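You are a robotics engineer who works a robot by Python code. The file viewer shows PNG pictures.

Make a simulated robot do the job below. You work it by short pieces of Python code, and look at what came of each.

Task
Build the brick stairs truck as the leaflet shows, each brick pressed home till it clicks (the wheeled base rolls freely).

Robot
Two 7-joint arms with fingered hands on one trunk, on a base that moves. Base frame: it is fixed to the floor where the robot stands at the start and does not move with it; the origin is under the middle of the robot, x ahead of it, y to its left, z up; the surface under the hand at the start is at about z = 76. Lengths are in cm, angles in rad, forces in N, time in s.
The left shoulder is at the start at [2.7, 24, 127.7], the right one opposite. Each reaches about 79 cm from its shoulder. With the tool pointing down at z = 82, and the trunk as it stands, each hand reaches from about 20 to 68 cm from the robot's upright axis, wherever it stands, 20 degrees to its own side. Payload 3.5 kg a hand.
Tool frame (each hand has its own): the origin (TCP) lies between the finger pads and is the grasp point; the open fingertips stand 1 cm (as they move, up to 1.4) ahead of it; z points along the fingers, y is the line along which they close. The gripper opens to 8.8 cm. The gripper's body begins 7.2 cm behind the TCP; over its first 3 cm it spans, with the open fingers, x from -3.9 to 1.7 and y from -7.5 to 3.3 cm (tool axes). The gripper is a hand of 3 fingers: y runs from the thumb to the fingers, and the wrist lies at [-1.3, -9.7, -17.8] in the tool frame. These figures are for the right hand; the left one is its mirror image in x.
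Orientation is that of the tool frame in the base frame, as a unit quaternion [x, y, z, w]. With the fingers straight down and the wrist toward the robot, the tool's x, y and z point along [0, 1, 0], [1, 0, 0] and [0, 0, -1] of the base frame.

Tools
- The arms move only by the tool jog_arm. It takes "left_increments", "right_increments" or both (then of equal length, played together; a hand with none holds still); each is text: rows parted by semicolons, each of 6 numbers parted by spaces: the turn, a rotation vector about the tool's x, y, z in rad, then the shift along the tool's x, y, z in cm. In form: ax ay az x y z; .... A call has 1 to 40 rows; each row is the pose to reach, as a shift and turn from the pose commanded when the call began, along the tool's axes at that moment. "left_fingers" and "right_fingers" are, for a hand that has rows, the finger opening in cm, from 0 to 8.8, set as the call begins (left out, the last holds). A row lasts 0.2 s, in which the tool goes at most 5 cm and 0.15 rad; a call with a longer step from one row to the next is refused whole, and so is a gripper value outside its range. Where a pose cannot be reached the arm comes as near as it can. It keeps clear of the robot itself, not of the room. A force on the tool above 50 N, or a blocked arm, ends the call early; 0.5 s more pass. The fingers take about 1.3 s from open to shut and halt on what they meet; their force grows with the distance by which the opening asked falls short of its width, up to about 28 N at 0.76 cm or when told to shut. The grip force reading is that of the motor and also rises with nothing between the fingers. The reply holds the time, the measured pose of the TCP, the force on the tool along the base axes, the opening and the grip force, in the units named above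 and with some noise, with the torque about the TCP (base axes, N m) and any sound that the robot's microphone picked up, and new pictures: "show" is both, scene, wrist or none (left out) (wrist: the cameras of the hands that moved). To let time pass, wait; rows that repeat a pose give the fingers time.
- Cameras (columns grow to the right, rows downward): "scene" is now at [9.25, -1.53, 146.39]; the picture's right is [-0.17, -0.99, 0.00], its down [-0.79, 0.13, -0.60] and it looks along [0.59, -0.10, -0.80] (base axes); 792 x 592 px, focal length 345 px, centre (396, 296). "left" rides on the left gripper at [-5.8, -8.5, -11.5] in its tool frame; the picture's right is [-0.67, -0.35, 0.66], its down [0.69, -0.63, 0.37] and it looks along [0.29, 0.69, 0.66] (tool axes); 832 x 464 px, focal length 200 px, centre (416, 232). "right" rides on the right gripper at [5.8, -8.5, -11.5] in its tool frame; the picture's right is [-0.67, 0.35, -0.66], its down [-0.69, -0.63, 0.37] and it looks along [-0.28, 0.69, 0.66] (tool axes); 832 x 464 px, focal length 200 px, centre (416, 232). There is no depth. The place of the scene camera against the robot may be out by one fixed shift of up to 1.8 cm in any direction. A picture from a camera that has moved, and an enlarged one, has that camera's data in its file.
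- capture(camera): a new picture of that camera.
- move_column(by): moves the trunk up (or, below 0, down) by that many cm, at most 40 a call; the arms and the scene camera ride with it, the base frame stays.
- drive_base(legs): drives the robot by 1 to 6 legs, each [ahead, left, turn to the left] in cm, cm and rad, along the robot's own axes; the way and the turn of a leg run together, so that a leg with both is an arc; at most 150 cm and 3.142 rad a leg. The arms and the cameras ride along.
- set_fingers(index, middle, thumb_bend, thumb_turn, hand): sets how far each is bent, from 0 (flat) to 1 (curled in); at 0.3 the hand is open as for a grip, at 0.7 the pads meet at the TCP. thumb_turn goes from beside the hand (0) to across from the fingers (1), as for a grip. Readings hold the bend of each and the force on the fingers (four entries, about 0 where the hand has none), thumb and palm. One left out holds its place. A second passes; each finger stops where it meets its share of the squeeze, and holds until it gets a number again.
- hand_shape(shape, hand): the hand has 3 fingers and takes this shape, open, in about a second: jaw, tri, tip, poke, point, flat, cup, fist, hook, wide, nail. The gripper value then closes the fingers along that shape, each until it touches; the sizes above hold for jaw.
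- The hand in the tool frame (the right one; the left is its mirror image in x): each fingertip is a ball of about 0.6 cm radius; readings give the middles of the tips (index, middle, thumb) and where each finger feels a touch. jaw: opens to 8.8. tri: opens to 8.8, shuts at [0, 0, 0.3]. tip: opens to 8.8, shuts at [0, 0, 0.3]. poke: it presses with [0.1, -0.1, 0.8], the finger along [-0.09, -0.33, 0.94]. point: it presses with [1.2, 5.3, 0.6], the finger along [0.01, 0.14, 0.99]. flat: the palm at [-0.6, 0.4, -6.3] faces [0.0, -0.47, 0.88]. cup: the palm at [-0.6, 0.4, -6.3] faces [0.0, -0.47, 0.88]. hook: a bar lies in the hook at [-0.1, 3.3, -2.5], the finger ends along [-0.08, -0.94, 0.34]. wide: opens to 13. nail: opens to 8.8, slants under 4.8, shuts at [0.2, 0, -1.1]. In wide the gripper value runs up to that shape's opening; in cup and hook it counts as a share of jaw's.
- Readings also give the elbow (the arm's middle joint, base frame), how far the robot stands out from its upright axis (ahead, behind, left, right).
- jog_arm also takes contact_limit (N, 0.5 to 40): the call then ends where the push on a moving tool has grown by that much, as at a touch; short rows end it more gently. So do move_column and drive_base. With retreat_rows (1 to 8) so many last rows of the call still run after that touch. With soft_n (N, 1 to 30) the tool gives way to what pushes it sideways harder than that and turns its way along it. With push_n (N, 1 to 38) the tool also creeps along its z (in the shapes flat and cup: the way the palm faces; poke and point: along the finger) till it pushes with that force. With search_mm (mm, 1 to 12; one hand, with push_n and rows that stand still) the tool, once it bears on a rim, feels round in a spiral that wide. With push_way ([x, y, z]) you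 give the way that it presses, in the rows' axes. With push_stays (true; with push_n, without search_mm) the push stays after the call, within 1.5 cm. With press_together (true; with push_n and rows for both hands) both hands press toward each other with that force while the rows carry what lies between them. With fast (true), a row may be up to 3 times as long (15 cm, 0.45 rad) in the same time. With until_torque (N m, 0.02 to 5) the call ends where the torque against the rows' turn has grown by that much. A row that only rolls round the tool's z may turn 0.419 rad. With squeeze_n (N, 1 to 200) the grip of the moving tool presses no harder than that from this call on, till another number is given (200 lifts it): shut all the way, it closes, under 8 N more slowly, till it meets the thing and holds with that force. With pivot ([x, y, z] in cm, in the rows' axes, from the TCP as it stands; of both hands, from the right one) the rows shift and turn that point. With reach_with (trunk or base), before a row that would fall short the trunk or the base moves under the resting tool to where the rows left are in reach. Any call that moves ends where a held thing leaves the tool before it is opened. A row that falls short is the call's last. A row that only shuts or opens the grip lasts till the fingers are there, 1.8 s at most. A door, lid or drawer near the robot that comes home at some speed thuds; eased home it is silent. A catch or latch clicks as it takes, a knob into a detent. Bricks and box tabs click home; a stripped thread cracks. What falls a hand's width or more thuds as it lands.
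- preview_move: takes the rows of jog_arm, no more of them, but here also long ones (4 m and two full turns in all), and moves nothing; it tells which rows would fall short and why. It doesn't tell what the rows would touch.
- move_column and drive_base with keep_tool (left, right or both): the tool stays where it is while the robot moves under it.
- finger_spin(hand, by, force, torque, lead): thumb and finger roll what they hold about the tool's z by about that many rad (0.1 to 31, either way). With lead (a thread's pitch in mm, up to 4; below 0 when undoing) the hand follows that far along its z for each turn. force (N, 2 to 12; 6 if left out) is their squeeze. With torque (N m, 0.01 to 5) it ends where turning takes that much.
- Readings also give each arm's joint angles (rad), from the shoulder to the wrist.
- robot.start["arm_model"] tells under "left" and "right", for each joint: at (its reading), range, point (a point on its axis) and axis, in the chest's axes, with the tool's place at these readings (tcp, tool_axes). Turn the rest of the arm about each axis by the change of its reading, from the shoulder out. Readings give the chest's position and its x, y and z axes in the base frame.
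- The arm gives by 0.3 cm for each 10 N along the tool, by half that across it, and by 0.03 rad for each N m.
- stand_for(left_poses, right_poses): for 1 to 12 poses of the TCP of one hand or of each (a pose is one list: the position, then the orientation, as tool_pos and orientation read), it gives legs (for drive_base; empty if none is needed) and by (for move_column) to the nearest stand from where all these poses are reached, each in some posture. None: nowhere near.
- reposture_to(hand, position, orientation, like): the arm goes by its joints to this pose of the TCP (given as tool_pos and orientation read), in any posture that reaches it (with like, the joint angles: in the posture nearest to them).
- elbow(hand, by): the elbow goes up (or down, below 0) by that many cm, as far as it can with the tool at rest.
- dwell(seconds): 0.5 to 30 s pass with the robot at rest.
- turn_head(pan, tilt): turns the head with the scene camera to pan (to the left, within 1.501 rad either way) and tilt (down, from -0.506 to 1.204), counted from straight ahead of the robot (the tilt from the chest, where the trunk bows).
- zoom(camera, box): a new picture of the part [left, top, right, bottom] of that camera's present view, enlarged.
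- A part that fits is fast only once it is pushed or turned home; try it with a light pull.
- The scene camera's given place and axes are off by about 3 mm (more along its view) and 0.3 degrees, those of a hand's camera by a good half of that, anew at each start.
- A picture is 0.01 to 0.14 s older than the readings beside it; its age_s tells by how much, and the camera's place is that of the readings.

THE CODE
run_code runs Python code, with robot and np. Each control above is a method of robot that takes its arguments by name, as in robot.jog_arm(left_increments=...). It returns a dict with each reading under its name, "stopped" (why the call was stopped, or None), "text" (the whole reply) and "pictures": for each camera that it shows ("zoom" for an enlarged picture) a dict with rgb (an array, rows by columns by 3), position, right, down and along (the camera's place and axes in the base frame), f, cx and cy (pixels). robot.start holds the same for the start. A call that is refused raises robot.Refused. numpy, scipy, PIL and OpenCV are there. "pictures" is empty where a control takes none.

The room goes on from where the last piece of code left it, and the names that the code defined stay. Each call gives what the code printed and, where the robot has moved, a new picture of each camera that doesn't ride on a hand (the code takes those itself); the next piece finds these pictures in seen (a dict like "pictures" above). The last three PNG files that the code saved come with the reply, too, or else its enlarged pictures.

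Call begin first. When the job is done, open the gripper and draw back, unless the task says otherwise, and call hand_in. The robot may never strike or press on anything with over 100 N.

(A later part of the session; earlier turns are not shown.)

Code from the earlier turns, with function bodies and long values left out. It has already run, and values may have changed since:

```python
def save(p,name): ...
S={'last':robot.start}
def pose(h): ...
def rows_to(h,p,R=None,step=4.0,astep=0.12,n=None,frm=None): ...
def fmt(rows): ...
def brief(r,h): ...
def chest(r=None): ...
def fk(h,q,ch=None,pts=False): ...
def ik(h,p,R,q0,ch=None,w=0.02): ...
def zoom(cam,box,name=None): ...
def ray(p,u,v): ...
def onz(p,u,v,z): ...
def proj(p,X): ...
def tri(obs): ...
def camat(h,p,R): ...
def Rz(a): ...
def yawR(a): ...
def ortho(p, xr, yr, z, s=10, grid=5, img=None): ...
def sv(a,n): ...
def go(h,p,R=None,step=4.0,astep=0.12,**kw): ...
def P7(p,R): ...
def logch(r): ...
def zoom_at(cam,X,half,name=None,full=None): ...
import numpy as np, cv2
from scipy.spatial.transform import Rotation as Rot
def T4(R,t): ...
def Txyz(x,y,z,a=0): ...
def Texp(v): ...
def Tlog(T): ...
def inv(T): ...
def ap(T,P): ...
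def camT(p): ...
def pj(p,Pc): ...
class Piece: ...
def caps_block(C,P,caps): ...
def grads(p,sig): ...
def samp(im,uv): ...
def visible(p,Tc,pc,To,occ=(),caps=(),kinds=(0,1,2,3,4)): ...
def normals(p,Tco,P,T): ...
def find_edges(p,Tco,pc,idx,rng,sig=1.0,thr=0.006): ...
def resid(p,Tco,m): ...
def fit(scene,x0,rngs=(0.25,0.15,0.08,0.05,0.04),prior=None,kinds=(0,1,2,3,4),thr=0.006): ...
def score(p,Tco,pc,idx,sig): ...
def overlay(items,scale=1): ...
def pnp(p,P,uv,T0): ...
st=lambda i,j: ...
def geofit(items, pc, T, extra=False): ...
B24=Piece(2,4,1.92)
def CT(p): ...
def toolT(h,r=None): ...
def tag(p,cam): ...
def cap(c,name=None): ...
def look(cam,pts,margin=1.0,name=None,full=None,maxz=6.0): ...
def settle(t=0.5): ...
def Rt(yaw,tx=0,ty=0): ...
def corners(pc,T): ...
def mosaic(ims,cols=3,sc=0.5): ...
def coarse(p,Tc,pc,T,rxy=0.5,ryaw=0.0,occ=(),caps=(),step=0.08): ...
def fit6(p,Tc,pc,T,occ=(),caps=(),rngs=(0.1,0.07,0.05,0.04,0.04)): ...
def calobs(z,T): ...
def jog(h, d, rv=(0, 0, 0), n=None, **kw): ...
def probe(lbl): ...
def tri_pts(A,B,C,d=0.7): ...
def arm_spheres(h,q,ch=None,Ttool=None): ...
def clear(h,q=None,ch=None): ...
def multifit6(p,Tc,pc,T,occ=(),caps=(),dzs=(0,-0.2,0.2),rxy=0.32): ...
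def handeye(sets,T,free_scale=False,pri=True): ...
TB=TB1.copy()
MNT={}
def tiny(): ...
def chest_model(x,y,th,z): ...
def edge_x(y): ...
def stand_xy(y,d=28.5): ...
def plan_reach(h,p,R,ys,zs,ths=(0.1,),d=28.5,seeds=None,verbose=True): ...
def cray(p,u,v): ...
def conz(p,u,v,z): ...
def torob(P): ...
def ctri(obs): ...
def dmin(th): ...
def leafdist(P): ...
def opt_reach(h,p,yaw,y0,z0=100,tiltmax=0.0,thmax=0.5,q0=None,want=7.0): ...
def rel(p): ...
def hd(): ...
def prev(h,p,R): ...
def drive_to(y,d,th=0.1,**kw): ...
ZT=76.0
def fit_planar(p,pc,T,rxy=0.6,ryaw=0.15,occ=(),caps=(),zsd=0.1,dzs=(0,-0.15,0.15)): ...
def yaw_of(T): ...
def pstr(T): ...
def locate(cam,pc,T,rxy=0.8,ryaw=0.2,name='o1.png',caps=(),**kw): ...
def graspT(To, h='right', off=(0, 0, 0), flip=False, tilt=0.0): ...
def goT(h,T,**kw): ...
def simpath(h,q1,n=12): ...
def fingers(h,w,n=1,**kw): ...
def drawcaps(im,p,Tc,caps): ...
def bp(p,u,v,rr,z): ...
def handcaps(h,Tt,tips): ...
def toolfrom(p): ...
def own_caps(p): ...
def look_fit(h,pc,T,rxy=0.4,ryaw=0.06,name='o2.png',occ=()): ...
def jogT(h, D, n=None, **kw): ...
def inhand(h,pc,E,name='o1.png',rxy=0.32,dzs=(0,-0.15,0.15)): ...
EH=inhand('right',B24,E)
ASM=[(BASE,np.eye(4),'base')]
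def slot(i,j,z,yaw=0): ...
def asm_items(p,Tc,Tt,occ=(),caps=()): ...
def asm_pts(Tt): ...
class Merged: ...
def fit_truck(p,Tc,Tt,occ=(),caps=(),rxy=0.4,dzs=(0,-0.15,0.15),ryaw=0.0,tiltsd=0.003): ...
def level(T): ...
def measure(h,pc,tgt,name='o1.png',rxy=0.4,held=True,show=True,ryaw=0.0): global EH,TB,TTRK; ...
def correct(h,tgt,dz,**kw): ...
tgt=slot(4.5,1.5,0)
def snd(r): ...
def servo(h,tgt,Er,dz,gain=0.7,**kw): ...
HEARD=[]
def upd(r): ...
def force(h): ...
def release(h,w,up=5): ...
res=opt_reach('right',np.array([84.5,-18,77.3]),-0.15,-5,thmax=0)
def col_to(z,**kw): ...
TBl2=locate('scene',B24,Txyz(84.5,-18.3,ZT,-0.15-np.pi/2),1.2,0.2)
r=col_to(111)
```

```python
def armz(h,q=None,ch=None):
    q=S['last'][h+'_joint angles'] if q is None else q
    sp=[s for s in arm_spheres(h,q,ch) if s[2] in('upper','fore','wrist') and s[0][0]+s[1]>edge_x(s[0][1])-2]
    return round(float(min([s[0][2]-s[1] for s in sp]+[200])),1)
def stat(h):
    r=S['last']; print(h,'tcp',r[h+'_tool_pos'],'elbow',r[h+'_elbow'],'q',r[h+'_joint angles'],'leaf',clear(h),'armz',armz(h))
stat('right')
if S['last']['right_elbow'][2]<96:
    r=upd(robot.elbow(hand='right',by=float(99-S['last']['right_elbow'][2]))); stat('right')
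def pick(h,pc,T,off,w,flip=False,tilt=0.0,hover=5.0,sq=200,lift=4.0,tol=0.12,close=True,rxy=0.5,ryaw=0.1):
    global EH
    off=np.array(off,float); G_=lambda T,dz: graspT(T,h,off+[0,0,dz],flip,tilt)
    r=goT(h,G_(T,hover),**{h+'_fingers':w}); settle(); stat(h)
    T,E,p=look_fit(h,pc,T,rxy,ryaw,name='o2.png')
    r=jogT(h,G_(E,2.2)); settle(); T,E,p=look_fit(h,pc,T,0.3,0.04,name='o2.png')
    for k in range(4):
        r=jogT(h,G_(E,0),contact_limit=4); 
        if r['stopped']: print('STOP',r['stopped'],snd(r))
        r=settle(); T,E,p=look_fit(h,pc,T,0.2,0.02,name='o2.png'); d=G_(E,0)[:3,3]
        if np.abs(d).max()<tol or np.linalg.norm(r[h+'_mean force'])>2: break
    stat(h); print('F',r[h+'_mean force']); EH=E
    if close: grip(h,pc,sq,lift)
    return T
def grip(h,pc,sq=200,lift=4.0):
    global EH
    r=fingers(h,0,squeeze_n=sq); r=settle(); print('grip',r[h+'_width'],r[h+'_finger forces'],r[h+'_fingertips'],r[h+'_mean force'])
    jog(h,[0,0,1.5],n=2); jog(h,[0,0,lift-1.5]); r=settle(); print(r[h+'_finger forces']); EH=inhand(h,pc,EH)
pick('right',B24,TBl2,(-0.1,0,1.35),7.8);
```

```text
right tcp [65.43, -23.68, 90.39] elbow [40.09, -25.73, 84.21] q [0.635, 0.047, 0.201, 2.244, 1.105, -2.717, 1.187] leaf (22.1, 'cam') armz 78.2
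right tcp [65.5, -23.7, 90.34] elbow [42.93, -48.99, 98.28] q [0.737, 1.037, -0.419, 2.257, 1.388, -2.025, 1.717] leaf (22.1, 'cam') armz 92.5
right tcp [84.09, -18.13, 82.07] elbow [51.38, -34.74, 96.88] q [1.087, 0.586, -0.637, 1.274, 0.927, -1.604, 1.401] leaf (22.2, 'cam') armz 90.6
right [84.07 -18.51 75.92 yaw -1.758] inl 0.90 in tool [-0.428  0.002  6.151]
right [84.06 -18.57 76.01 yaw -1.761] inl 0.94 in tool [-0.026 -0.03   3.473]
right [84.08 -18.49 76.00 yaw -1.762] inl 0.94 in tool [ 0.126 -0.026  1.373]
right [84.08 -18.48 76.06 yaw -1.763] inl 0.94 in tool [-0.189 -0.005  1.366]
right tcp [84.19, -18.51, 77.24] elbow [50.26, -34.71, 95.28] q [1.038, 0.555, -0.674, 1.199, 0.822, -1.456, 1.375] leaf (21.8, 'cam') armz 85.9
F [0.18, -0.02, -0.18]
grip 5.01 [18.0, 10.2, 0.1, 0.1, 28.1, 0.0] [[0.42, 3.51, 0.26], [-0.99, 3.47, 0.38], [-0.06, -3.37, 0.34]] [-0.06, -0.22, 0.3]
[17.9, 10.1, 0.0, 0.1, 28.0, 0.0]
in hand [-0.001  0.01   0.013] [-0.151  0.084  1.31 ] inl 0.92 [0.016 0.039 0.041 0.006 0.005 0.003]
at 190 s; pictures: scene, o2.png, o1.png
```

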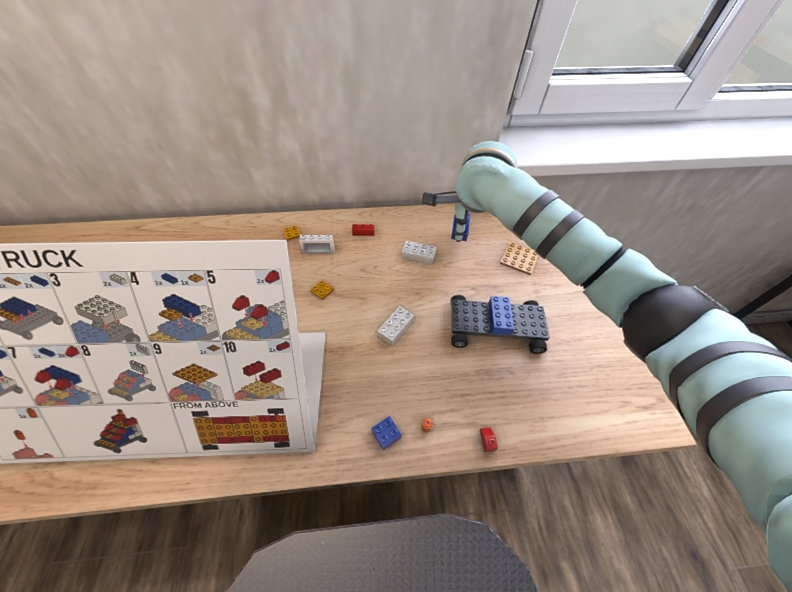

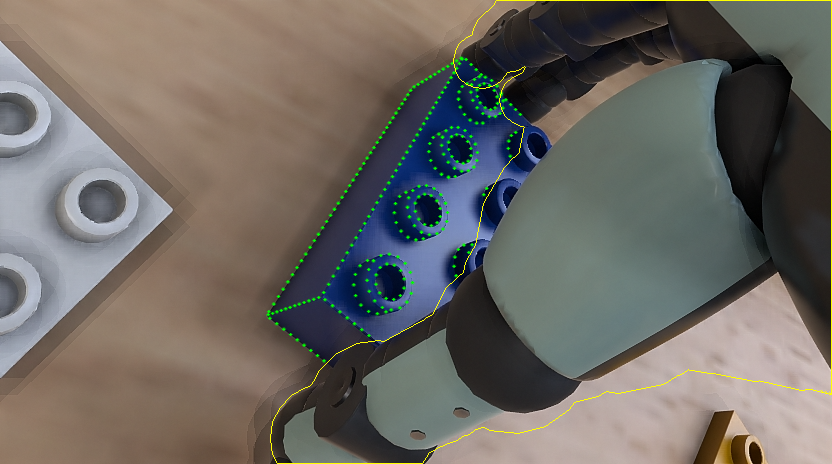

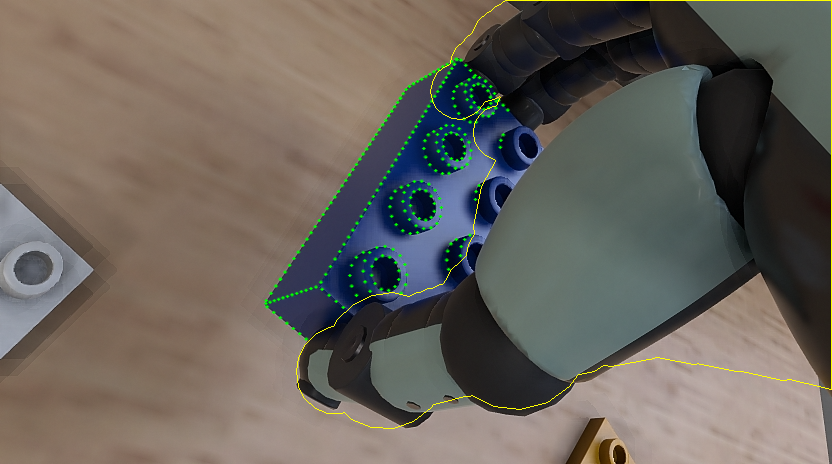

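```python
def topz(): return asm_pts(TB)[:,2].max()
def carry(h,pc,tgt,off,dz):
    # up, across, down to dz over the slot
    zs=topz()+2.5; Tn=toolT(h)@EH; Tg=TB@tgt@Txyz(off[0],off[1],dz)
    up=max(0,zs-Tn[2,3])
    if up>0.3: jog(h,[0,0,up])
    T1=Tg.copy(); T1[2,3]=max(zs,Tg[2,3]); goT(h,T1@inv(EH)); settle(); stat(h)
    return measure(h,pc,tgt,rxy=0.56)
def servo(h,tgt,Er,pos,gain=0.75,**kw):
    e=Tlog(Er); pos=np.array(pos,float); d=e[:2]-pos[:2]; g=gain if np.abs(d).max()<0.2 else 1.0
    want=np.r_[pos[:2]+d*(1-g),pos[2],e[3:]*(1-gain if np.abs(e[3:]).max()<0.03 else 0)]
    return jogT(h,TTRK@tgt@Texp(want)@inv(EH),**kw)
def step(h,pc,tgt,Er,pos,lim=4,rxy=0.24,**kw):
    r=servo(h,tgt,Er,pos,contact_limit=lim,**kw)
    if r['stopped']: print('STOP',r['stopped'])
    F=force(h); print('F',F,end=' '); return measure(h,pc,tgt,rxy=rxy),F
def seat(h,pc,tgt,Er,tol=0.055):
    for k in range(5):
        Er,F=step(h,pc,tgt,Er,(0,0,0.55))
        if np.abs(Er[:2,3]).max()<tol and Er[2,3]<0.7: break
        if F[2]>2: break
    for k in range(3):
        if F[2]>1.5: break
        Er,F=step(h,pc,tgt,Er,(0,0,min(0.2,Er[2,3]-0.15)))
    return Er,F
def press(h,pc,tgt,fmax=30,d=0.25,n=10):
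    n0=len(HEARD)
    for k in range(n):
        r=jog(h,[0,0,-d]); F=force(h); print('F',F,end=' '); Er=measure(h,pc,tgt,rxy=0.24)
        if any('click' in s for _,s in HEARD[n0:]): print('CLICKED'); return True,Er
        if F[2]>fmax or np.abs(Tlog(Er)[3:5]).max()>0.15 or r['stopped']: break
    return False,Er
tgt=slot(2.5,1.5,0)
Er=carry('right',B24,tgt,(-0.35,0),3.2)
Er,F=step('right',B24,tgt,Er,(-0.35,0,2.7))
Er,F=step('right',B24,tgt,Er,(-0.3,0,1.0))
Er,F=seat('right',B24,tgt,Er)
```

```text
right tcp [64.15, -19.47, 85.22] elbow [43.64, -44.37, 93.36] q [0.719, 0.826, -0.569, 2.236, 1.223, -2.194, 1.904] leaf (16.9, 'cam') armz 87.5
err [-0.057  0.204  4.783 -0.001 -0.01   0.02 ] inl 0.92/0.82 truck [63.66 -22.81 78.47 yaw -1.660] hand [-0.153  0.066  1.292]
F [ 0.07 -0.28 -0.07] err [-0.527  0.086  2.782  0.     0.004 -0.018] inl 0.91/0.81 truck [63.57 -22.85 78.55 yaw -1.660] hand [-0.14   0.056  1.298]
F [0.01 0.07 0.28] err [-0.35   0.031  0.98  -0.002  0.01  -0.007] inl 0.94/0.81 truck [63.64 -22.72 78.55 yaw -1.660] hand [-0.139  0.065  1.313]
F [ 0.01 -0.13 -0.24] err [-0.044  0.04   0.457 -0.001  0.     0.001] inl 0.93/0.80 truck [63.64 -22.92 78.43 yaw -1.660] hand [-0.139  0.072  1.322]
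F [ 1.53 -0.39  2.25] err [ 0.022  0.017  0.332  0.001 -0.005  0.003] inl 0.95/0.81 truck [63.65 -22.92 78.55 yaw -1.654] hand [-0.146  0.089  1.297]
at 199 s; pictures: scene, o1.png
```

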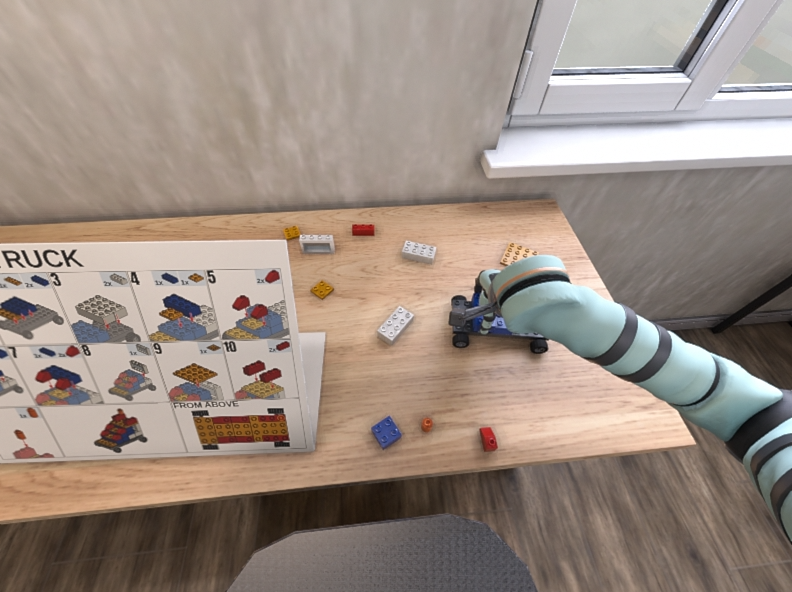

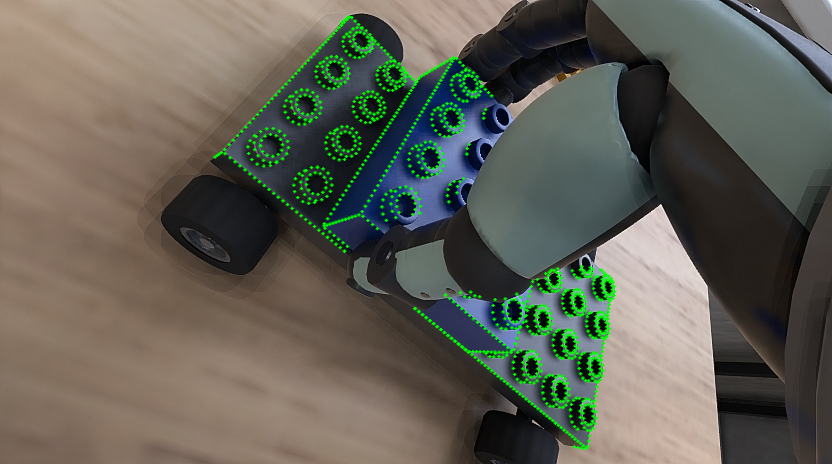

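```python
ok,Er=press('right',B24,tgt)
if ok:
    release('right',7.8,7); ASM.append((B24,tgt,'blue23')); settle(); measure('right',None,None,held=False)
```

```text
F [ 2.78 -0.6   6.84] err [ 0.024  0.025  0.299  0.004 -0.006  0.002] inl 0.95/0.79 truck [63.54 -22.97 78.48 yaw -1.653] hand [-0.147  0.119  1.272]
F [ 3.08 -0.12 12.32] err [ 0.026  0.022  0.278  0.004 -0.009  0.002] inl 0.93/0.80 truck [63.68 -23.01 78.48 yaw -1.655] hand [-0.153  0.13   1.221]
F [ 4.   -0.4  15.11] err [ 0.025  0.023  0.274  0.007 -0.013  0.002] inl 0.94/0.81 truck [63.67 -23.00 78.48 yaw -1.654] hand [-0.161  0.138  1.191]
F [ 3.61 -0.49 19.62] err [ 0.026  0.026  0.242  0.008 -0.022  0.002] inl 0.93/0.80 truck [63.62 -23.00 78.50 yaw -1.654] hand [-0.176  0.142  1.148]
   >> 204.0 heard: click
F [ 4.52 -0.47 20.29] err [ 0.027  0.026 -0.03   0.005 -0.     0.003] inl 0.94/0.81 truck [63.67 -22.95 78.56 yaw -1.653] hand [-0.165  0.155  1.135]
CLICKED
released [ 2.55 -0.27  3.52] 7.72 [0.08, -0.44, 0.0] [0.0, 0.1, 0.0, 0.1, 0.0, 0.0]
truck [63.54 -23.06 78.57 yaw -1.643] inl 0.81 [ 0.001 -0.001  0.   ]
at 211 s; pictures: scene, o1.png
```

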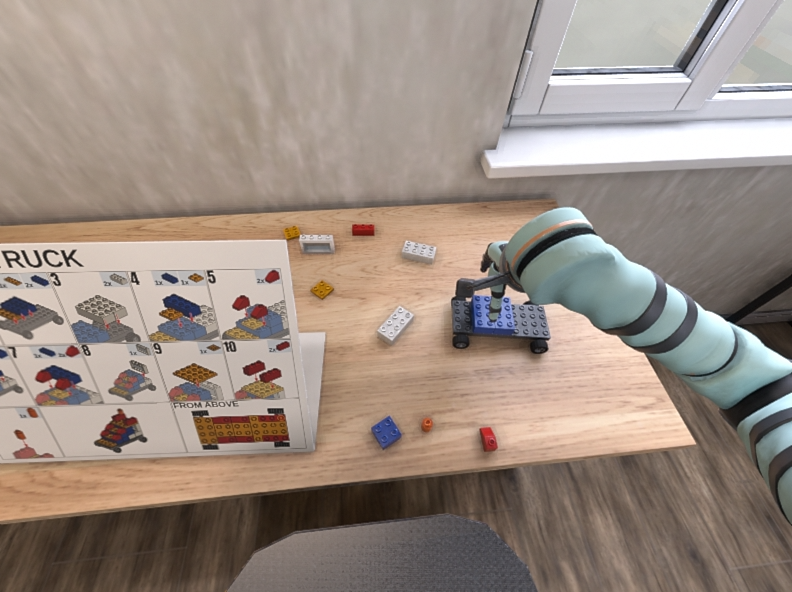

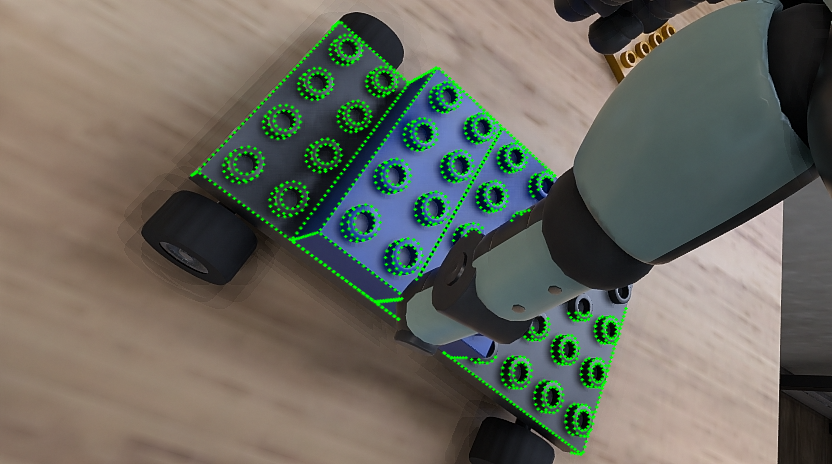

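```python
def gosafe(h,p,R,step=4.0):
    t=prev(h,p,R)
    if 'every row' not in t: print('NOT MOVED',t); return None
    return go(h,p,R,step=step)
def park(h):
    m=1 if h=='left' else -1; cz=S['last']['chest position'][2]
    for p,a in (([38,26,cz-43],0.2),([24,42,cz-49],0.4),([8,46,cz-49],0.4)):
        if gosafe(h,rel([p[0],m*p[1],p[2]]),Rt(hd()+m*a)) is None: break
    stat(h)
def unpark(h):
    m=1 if h=='left' else -1; cz=S['last']['chest position'][2]
    for p,a in (([24,42,cz-49],0.4),([38,28,cz-43],0.1),([46,24,cz-22],-0.1)):
        if gosafe(h,rel([p[0],m*p[1],p[2]]),Rt(hd()+m*a)) is None: break
    stat(h)
r=go('right',[62,-26,94],Rt(0.1)); stat('right')
r=drive_to(-4,60); r=col_to(117); stat('right'); stat('left')
park('right'); unpark('left'); tiny()
```

```text
right tcp [61.7, -26.4, 94.21] elbow [40.01, -50.95, 99.12] q [0.613, 1.096, -0.154, 2.384, 1.602, -2.087, 1.621] leaf (26.1, 'cam') armz 93.0
at [-19.32, -4.14, 0.095] edge 59.1 None
chest [-19.0, -4.21, 117.42] None L [-15.91, 42.33, 68.47] R [27.4, -25.97, 100.29] [50.8, 28.3, 50.0, 57.8] (51.9, 'fing') (36.9, 'fing')
right tcp [27.4, -25.97, 100.29] elbow [4.08, -53.61, 115.79] q [0.846, 1.403, -0.642, 2.313, 1.457, -1.602, 1.597] leaf (36.9, 'fing') armz 200.0
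left tcp [-15.91, 42.33, 68.47] elbow [-43.9, 33.04, 107.39] q [-1.007, 0.674, 0.042, 1.96, 0.04, -0.318, 1.025] leaf (51.9, 'fing') armz 200.0
right tcp [-6.91, -49.11, 68.24] elbow [-18.76, -57.3, 112.9] q [-0.616, 1.414, -0.841, 1.976, -0.682, -0.92, 2.723] leaf (71.1, 'cam') armz 200.0
left tcp [24.67, 24.49, 95.6] elbow [-4.52, 40.2, 97.83] q [0.513, 0.747, -0.171, 2.201, 1.351, -2.089, 1.288] leaf (19.0, 'fing') armz 200.0
at 227 s; pictures: scene, none.png
```

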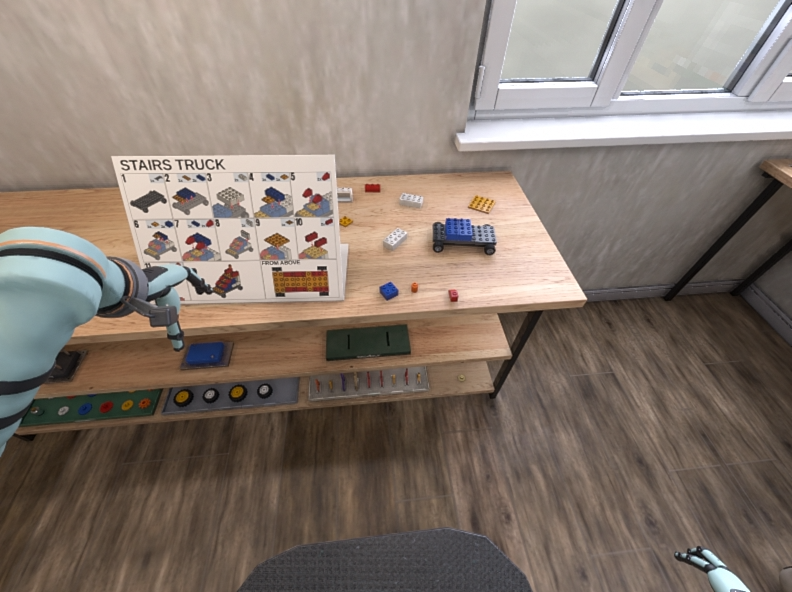

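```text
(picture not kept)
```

```python
gosafe('left',rel([46,30,97]),Rt(hd()-0.4))
r=drive_to(38,58); stat('left')
r=drive_to(42,25); stat('left'); stat('right')
r=upd(robot.turn_head(pan=0.25,tilt=0.7))
r=gosafe('left',[68,68,92],Rt(-0.9)); settle(); stat('left')
LA=cap('left','l.png')
```

```text
at [-22.48, 38.61, 0.096] edge 58.0 None
left tcp [20.37, 72.24, 96.71] elbow [-11.09, 84.68, 98.52] q [0.403, 0.829, 0.07, 2.107, 1.585, -1.915, 0.75] leaf (31.2, 'fing') armz 200.0
at [9.89, 41.48, 0.1] edge 25.5 None
left tcp [52.69, 75.8, 96.53] elbow [21.37, 88.15, 98.63] q [0.403, 0.829, 0.07, 2.107, 1.585, -1.915, 0.75] leaf (23.6, 'fing') armz 95.1
right tcp [22.83, -3.32, 68.1] elbow [10.49, -11.54, 112.91] q [-0.618, 1.415, -0.841, 1.977, -0.681, -0.922, 2.723] leaf (18.3, 'fing') armz 200.0
left tcp [68.05, 68.09, 92.0] elbow [35.34, 78.33, 100.9] q [0.899, 0.51, -0.127, 1.25, 1.58, -1.792, -0.143] leaf (18.4, 'fing') armz 95.1
at 237 s; pictures: scene, l.png
```

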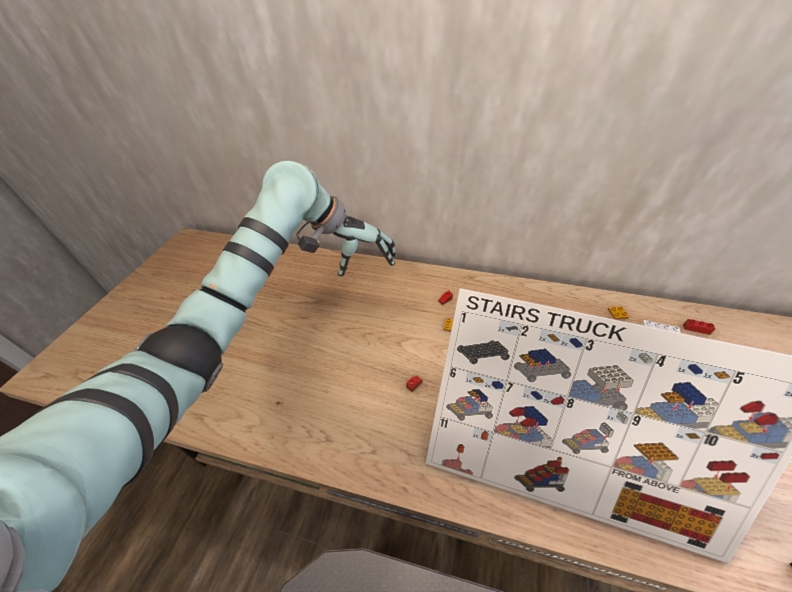

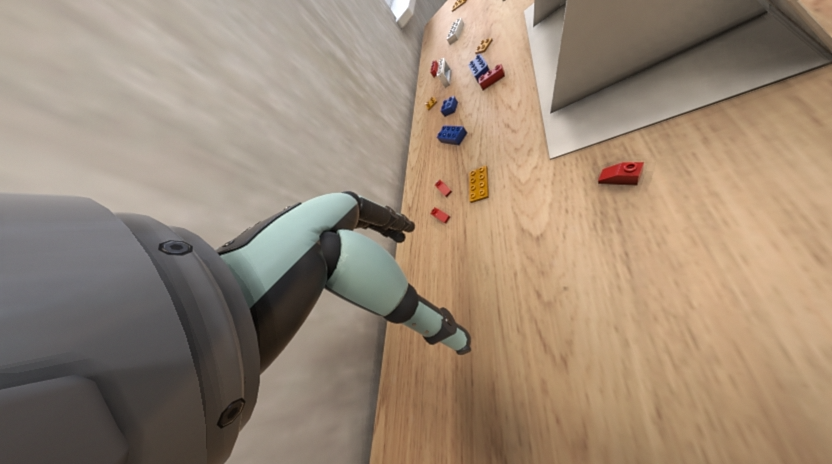

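```python
print('foot',conz(LA,550,158,76),'support',conz(LA,551,111,76.1),conz(LA,533,27,76.1),'front',conz(LA,829,72,76))
P24=Piece(2,4,0.64); SL=Piece(2,1,1.92,'slope',lip=0.4)
TY=locate('left',P24,Txyz(71.3,49.2,ZT,0.03+np.pi),1.0,0.15,name='o1.png')
c=conz(LA,622,175,76.8); print(c)
TS3=locate('left',SL,Txyz(c[0],c[1],ZT,-0.4+np.pi),1.0,0.25,name='o2.png')
r=col_to(107,keep_tool='left'); stat('left'); stat('right')
```

```text
foot [61.366 48.609 76.   ] support [60.473 39.936 76.1  ] [61.358 14.921 76.1  ] front [42.795 49.114 76.   ]
left [71.84 49.36 75.83 yaw -3.093] inl 0.85 s 0.61
[55.225 54.58  76.8  ]
left [55.39 54.35 75.82 yaw 2.728] inl 0.80 s 0.64
chest [14.73, 41.9, 106.1] None L [68.06, 68.2, 92.16] R [22.76, -3.38, 57.93] [65.4, 25.6, 45.4, 50.0] (18.6, 'fing') (21.7, 'fing')
left tcp [68.06, 68.2, 92.16] elbow [40.23, 82.94, 93.66] q [1.107, 0.723, -0.124, 1.538, 1.897, -2.053, 0.278] leaf (18.6, 'fing') armz 87.7
right tcp [22.76, -3.38, 57.93] elbow [-2.73, -1.28, 100.09] q [-1.007, 0.752, 0.002, 1.974, -0.595, -0.26, 1.707] leaf (21.7, 'fing') armz 200.0
at 240 s; pictures: scene, o1.png, o2.png
```

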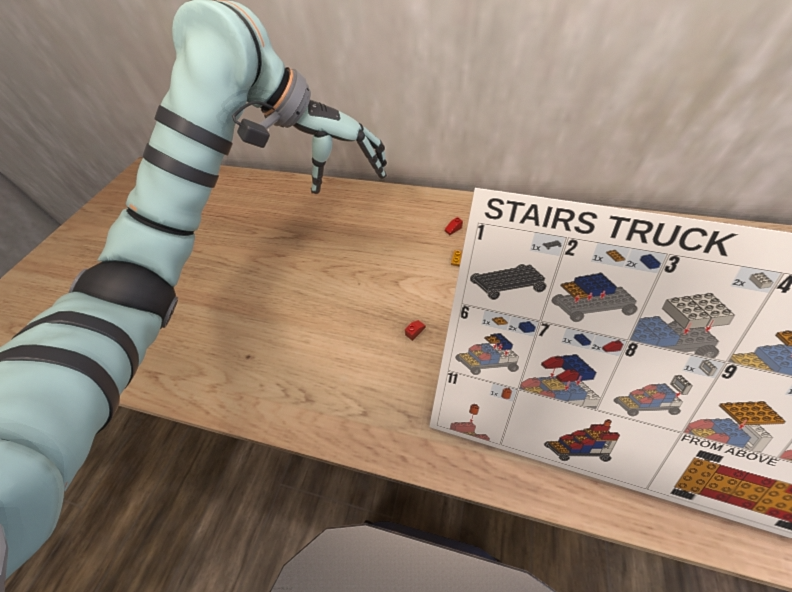

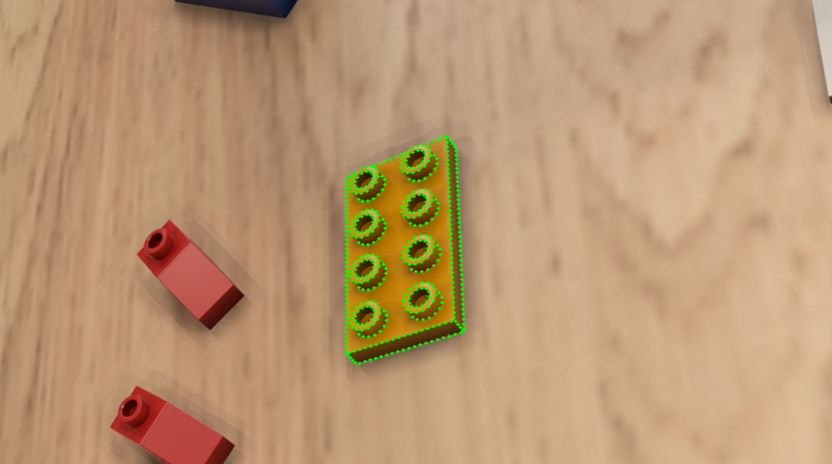

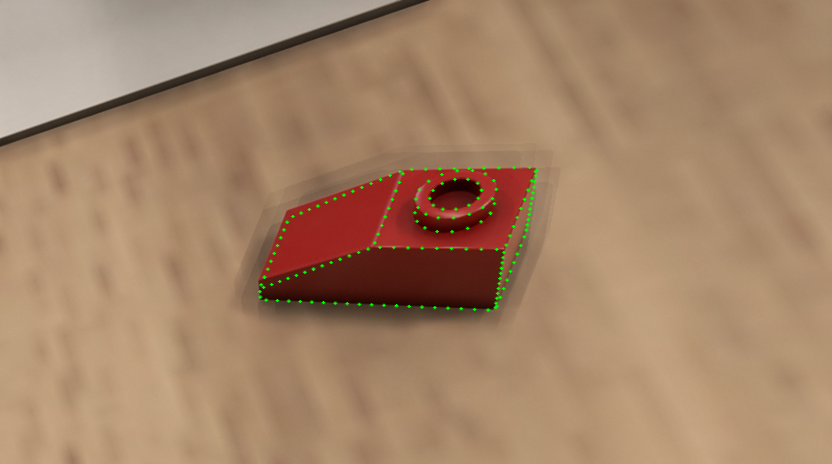

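```python
SL=Piece(2,1,1.92,'slope',lip=0.64)
def check_goal(h,T):
    q,e=ik(h,T[:3,3],Rot.from_matrix(T[:3,:3]),np.array(S['last'][h+'_joint angles'])); print('goal: ik err %.2f'%e,clear(h,q),'armz',armz(h,q),np.round(q,2),prev(h,T[:3,3],Rot.from_matrix(T[:3,:3]))); return e<0.1 and clear(h,q)[0]>3
r=gosafe('left',[72,58,86],Rt(-1.4)); stat('left')
if check_goal('left',graspT(TY,off=(0.1,0,1.2))):
    TY=pick('left',P24,TY,(0.1,0,1.25),7.6,close=False)
```

```text
left tcp [72.1, 58.11, 85.93] elbow [44.87, 73.52, 94.22] q [1.279, 0.428, -0.218, 1.084, 1.873, -2.046, -0.29] leaf (12.5, 'fing') armz 88.1
goal: ik err 0.00 (8.3, 'cam') armz 85.4 [ 1.28  0.23 -0.34  0.85  1.69 -1.78 -0.59] every row is in reach
left tcp [71.56, 49.33, 82.09] elbow [45.5, 67.59, 93.72] q [1.312, 0.236, -0.264, 0.951, 1.726, -1.943, -0.426] leaf (8.8, 'cam') armz 87.6
left [71.81 49.29 75.94 yaw -3.092] inl 0.95 in tool [ 0.23  -0.029  6.126]
left [71.78 49.31 75.91 yaw -3.093] inl 0.95 in tool [0.025 0.034 3.586]
left [71.75 49.17 76.03 yaw -3.092] inl 0.95 in tool [ 0.067 -0.118  1.203]
left tcp [71.66, 49.16, 77.1] elbow [44.81, 66.95, 91.98] q [1.264, 0.202, -0.267, 0.871, 1.635, -1.822, -0.583] leaf (8.2, 'cam') armz 85.8
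F [-0.54, -0.16, -0.19]
at 246 s; pictures: scene, o2.png
```

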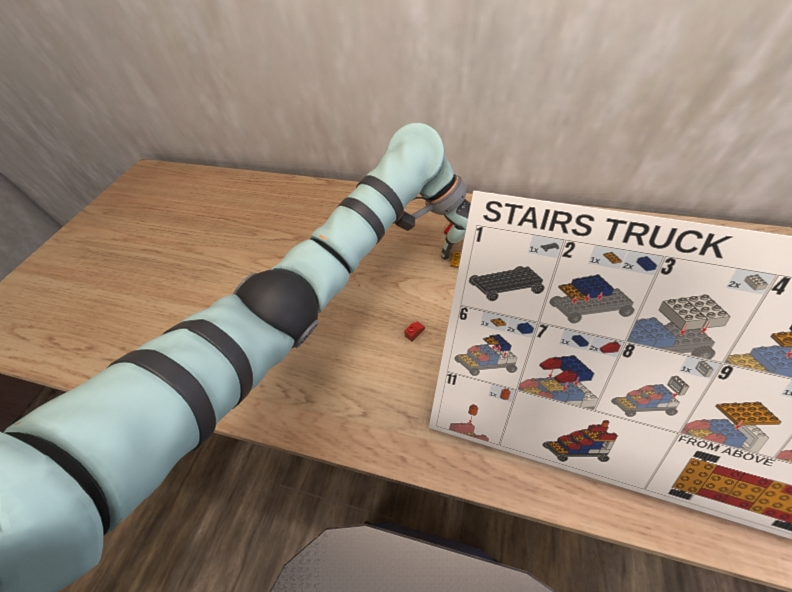

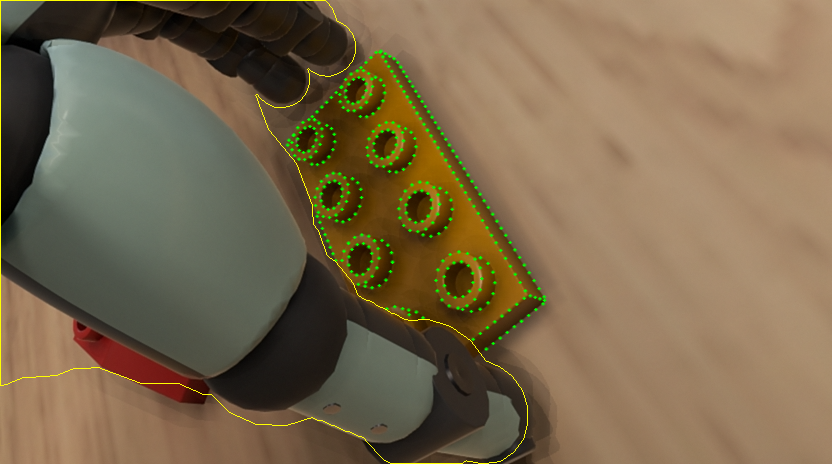

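```python
h='left'
r=fingers(h,7.0); 
r=upd(robot.jog_arm(left_increments='; '.join(['0 0 0 0 0 0']*6),push_n=3)); print(snd(r)); r=settle()
print(brief(r,h),r[h+'_mean force'],r[h+'_finger forces'],r[h+'_fingertips'],r.get(h+'_touch'))
TY,EH,p=look_fit(h,P24,TY,0.2,0.02,name='o2.png'); print(Tlog(graspT(EH)))
```

```text
[]
left t=249.5 pos=[71.65, 49.25, 76.94] F=[0.1, -0.8, 4.3] M=[-0.16, -0.05, 0.02] w=6.78 g=0.1 stop=None [0.26, -0.16, 4.12] [0.0, 4.0, 0.0, 0.1, 0.0, 0.0] [[-0.49, 4.11, 0.41], [0.9, 4.19, 0.3], [-0.01, -4.2, 0.2]] [None, [0.62, 4.24, 0.98], None]
left [71.77 49.02 76.09 yaw -3.096] inl 0.93 in tool [0.094 0.145 0.987]
[ 0.094  0.145  0.987  0.013 -0.007  0.002]
at 250 s; pictures: scene, o2.png
```

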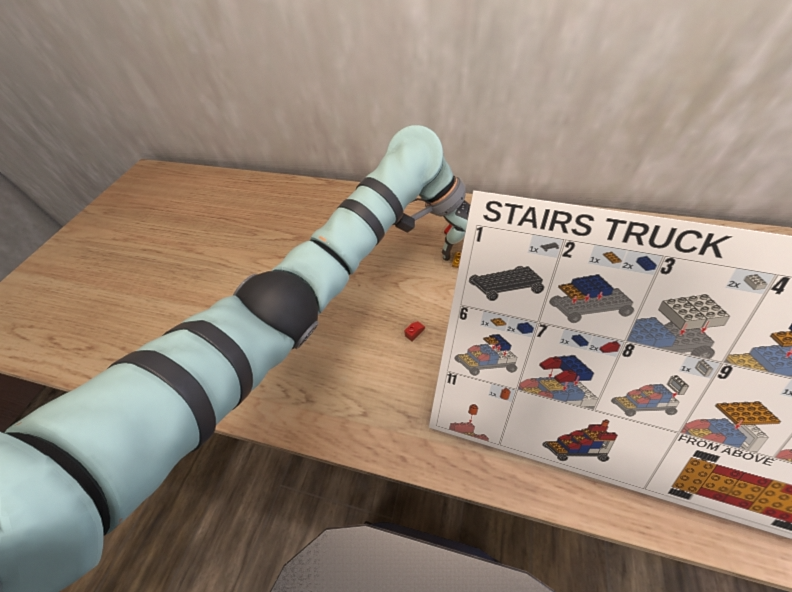

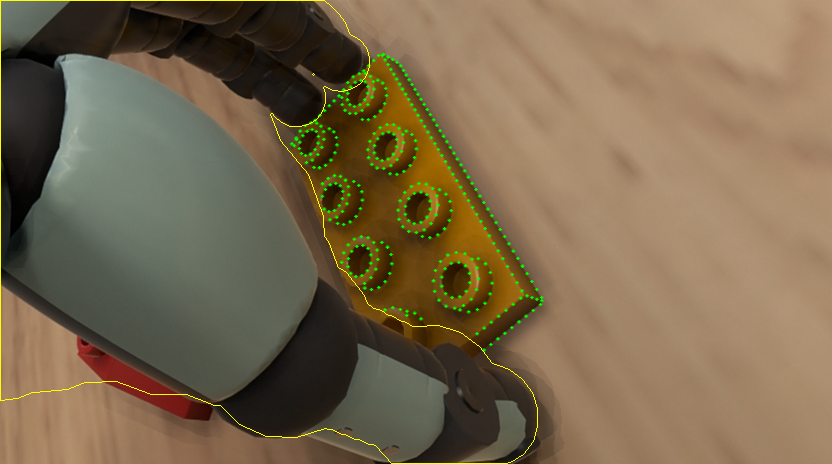

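```python
r=upd(robot.jog_arm(left_increments='; '.join(['0 0 0 0 0 0']*6),left_fingers=0,squeeze_n=10,push_n=3)); r=settle()
print(brief(r,h),r[h+'_mean force'],r[h+'_finger forces'],r[h+'_fingertips'],r.get(h+'_touch'))
r=jog(h,[0,0,1.6],n=2); r=settle(); print(brief(r,h),r[h+'_finger forces'],r[h+'_fingertips'],r.get(h+'_touch'))
EH=inhand(h,P24,EH)
```

```text
left t=251.9 pos=[71.64, 49.17, 77.0] F=[-0.8, 1.0, 3.8] M=[0.03, 0.01, 0.0] w=5.80 g=9.7 stop=None [-0.53, -0.01, 4.17] [5.2, 2.5, 0.0, 0.0, 7.9, 0.0] [[-0.44, 3.57, 0.32], [0.85, 3.54, 0.31], [0.0, -3.57, 0.26]] [[-0.53, 3.14, 0.37], [0.86, 3.27, 0.4], [-0.03, -3.27, 0.38]]
left t=253.8 pos=[71.58, 49.24, 78.38] F=[0.2, -0.1, -0.3] M=[0.01, 0.01, 0.0] w=1.65 g=0.0 stop=None [0.1, 0.0, 0.1, 0.0, 0.0, 0.1] [[-0.45, 1.07, 0.35], [0.89, 1.33, 0.29], [0.03, -1.5, 0.23]] None
in hand [ 0.043 -0.    -0.025] [-0.365 -0.429  0.629] inl 0.30 [0.034 0.052 0.069 0.015 0.019 0.007]
at 254 s; pictures: scene, o1.png
```

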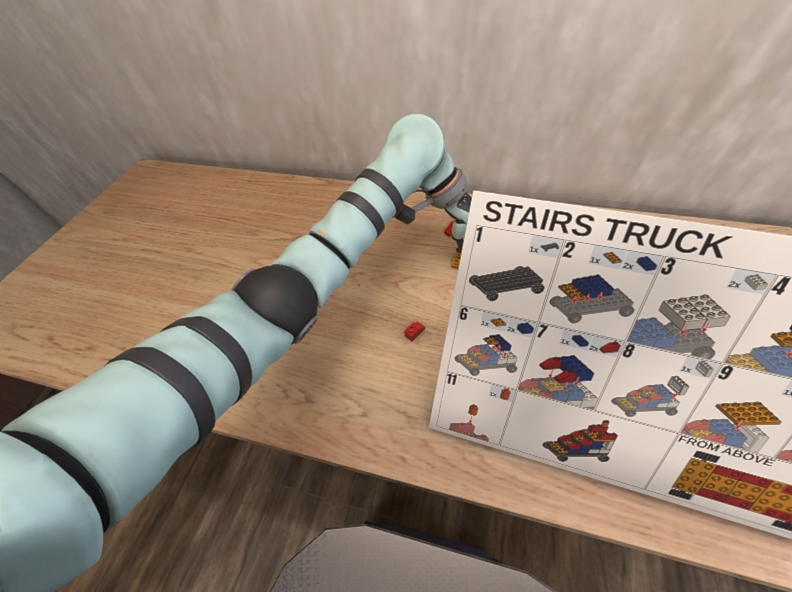

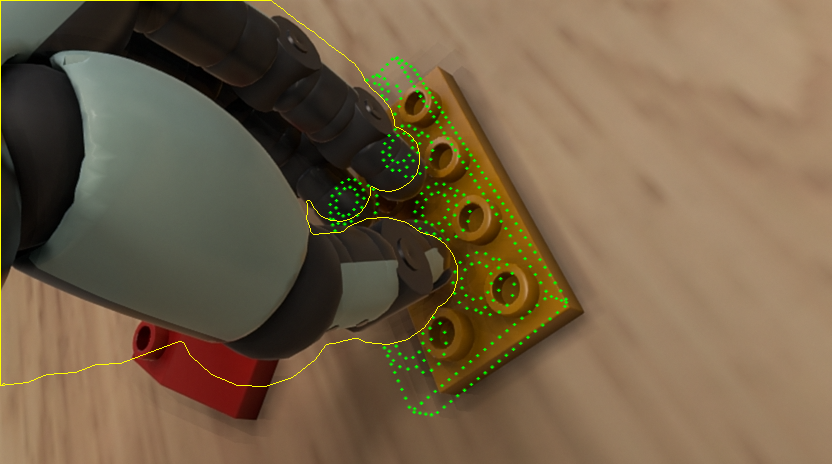

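```python
r=jog(h,[0,0,4]); r=upd(robot.hand_shape(shape='nail',hand='left')); print(r['left_fingertips'],r['left_bend'],r['left_width'])
NP=[]
for w in (7.0,6.3,4.8,4.2,3.1,2.4):
    r=fingers(h,w,squeeze_n=5); r=settle(); print(w,r[h+'_width'],r[h+'_fingertips'],r[h+'_bend'])
    NP.append(look(h,ap(toolT(h),[[0,-4,0],[0,4,0],[0,0,-4],[0,0,1.5]]),0.7))
ims=[]
for p in NP:
    im=p['rgb'].astype(np.uint8).copy(); Pc=ap(inv(MNT[h]),p['tips'][h]); uv=pj(p,Pc)
    for (u,v),c in zip(uv,Pc): cv2.circle(im,(int(u),int(v)),int(0.6*p['f']/c[2]),(255,255,0),1)
    ims.append(im)
sv(mosaic(ims,2,0.7),'o1.png')
```

```text
[[-0.08, 4.48, 0.26], [0.74, -0.37, -3.79], [-0.02, -4.72, 0.21]] [0.33, 0.92, 0.33, 0.98] 8.0
7.0 6.97 [[-0.02, 4.08, 0.21], [0.76, -0.29, -3.97], [0.0, -4.19, 0.11]] [0.39, 0.93, 0.38, 1.0]
6.3 6.54 [[-0.05, 3.26, -0.04], [0.71, -0.3, -4.41], [0.06, -3.29, 0.0]] [0.48, 0.97, 0.41, 1.0]
4.8 4.73 [[-0.01, 2.99, -1.01], [0.66, -0.29, -3.99], [0.02, -3.0, -1.1]] [0.55, 0.93, 0.38, 1.0]
4.2 4.22 [[0.02, 2.71, -0.97], [0.66, -0.29, -3.99], [0.04, -2.75, -1.08]] [0.58, 0.93, 0.38, 1.0]
3.1 3.16 [[-0.07, 2.04, -1.0], [0.85, -0.38, -4.0], [-0.15, -2.16, -1.26]] [0.66, 0.93, 0.46, 1.0]
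2.4 2.39 [[-0.21, 1.77, -1.07], [0.7, -0.31, -3.89], [-0.11, -1.88, -1.12]] [0.7, 0.93, 0.5, 1.0]
at 266 s; pictures: scene, o1.png
```

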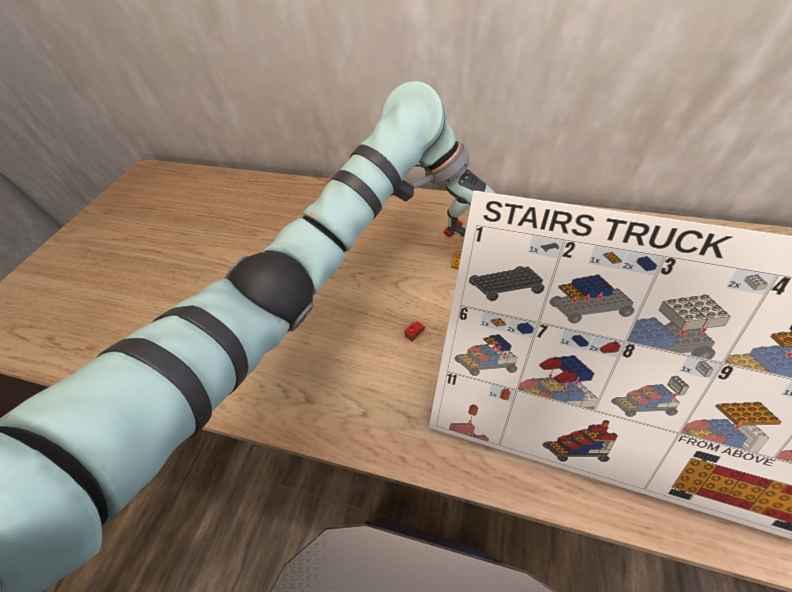

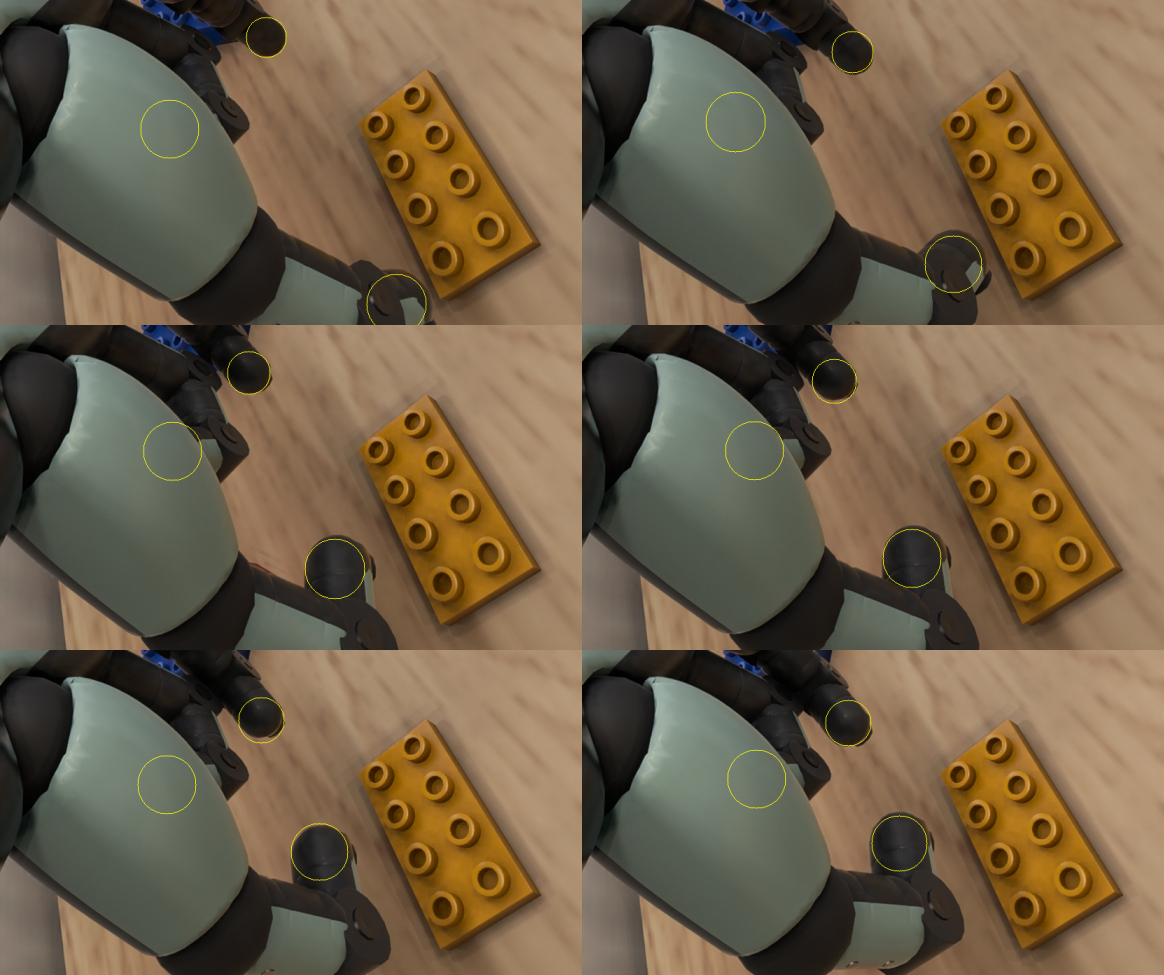

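```python
def still(h,n=6,**kw):
    kw={(h+'_fingers' if k=='w' else k):v for k,v in kw.items()}
    return upd(robot.jog_arm(**{h+'_increments':'; '.join(['0 0 0 0 0 0']*n)},**kw))
def fstat(h):
    r=settle(); print(r[h+'_tool_pos'],'w',r[h+'_width'],'F',r[h+'_mean force'],'ff',r[h+'_finger forces'],'tips',r[h+'_fingertips'],'touch',r.get(h+'_touch')); return r
r=upd(robot.hand_shape(shape='jaw',hand=h)); 
TY=pick('left',P24,TY,(0.1,0,1.25),7.2,close=False,hover=4)
r=jogT(h,Texp(np.array([0,0,0,-0.015,0,0])))
for pn in (4,10,16):
    r=still(h,6,push_n=pn); fstat(h); TY,EH,p=look_fit(h,P24,TY,0.2,0.02,name='o2.png'); print(Tlog(graspT(EH)))
```

```text
left tcp [71.69, 49.13, 81.29] elbow [45.38, 67.31, 93.47] q [1.312, 0.227, -0.269, 0.929, 1.712, -1.923, -0.457] leaf (8.5, 'fore') armz 87.5
left [71.40 48.93 75.98 yaw 3.113] inl 0.94 in tool [-0.229  0.111  5.357]
left [71.51 48.99 75.98 yaw 3.115] inl 0.96 in tool [ 0.178 -0.131  3.581]
left [71.38 48.98 76.00 yaw 3.116] inl 0.96 in tool [0.052 0.007 1.079]
left [71.37 48.96 76.06 yaw 3.115] inl 0.93 in tool [0.083 0.075 1.296]
left tcp [71.2, 49.07, 77.32] elbow [44.8, 66.62, 92.43] q [1.288, 0.195, -0.269, 0.829, 1.676, -1.869, -0.632] leaf (8.1, 'fore') armz 85.9
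F [-0.02, -0.12, 0.09]
[71.34, 49.08, 76.95] w 7.25 F [-1.36, 0.53, 5.57] ff [0.0, 5.1, 0.1, 0.0, 0.8, 0.0] tips [[-0.5, 4.2, 0.38], [0.9, 4.2, 0.33], [-0.01, -4.31, 0.34]] touch [None, [0.81, 4.32, 1.01], [-0.08, -4.43, 0.86]]
left [71.46 48.99 76.00 yaw 3.116] inl 0.96 in tool [ 0.082 -0.035  0.967]
[ 0.082 -0.035  0.967  0.016  0.003 -0.001]
[71.33, 49.1, 76.95] w 7.39 F [-1.06, 1.54, 8.58] ff [0.0, 7.2, 0.0, 0.1, 2.1, 0.0] tips [[-0.5, 4.2, 0.38], [0.9, 4.2, 0.33], [-0.03, -4.38, 0.37]] touch [None, [0.73, 4.29, 1.03], [-0.18, -4.63, 0.79]]
left [71.46 48.96 76.00 yaw 3.115] inl 0.96 in tool [0.094 0.005 0.969]
[ 0.094  0.005  0.969  0.016  0.002 -0.001]
[71.34, 48.93, 76.91] w 7.47 F [-0.23, 0.49, 15.05] ff [2.0, 4.8, 0.0, 0.0, 7.7, 0.1] tips [[-0.43, 3.89, 0.34], [0.9, 4.2, 0.33], [-0.03, -4.38, 0.37]] touch [[-0.67, 4.34, 1.03], [0.73, 4.27, 0.92], [-0.29, -4.74, 0.74]]
left [71.40 48.92 75.95 yaw 3.115] inl 0.96 in tool [ 0.075 -0.07   0.934]
[ 0.075 -0.07   0.934  0.014 -0.004 -0.   ]
at 279 s; pictures: scene, o2.png
```

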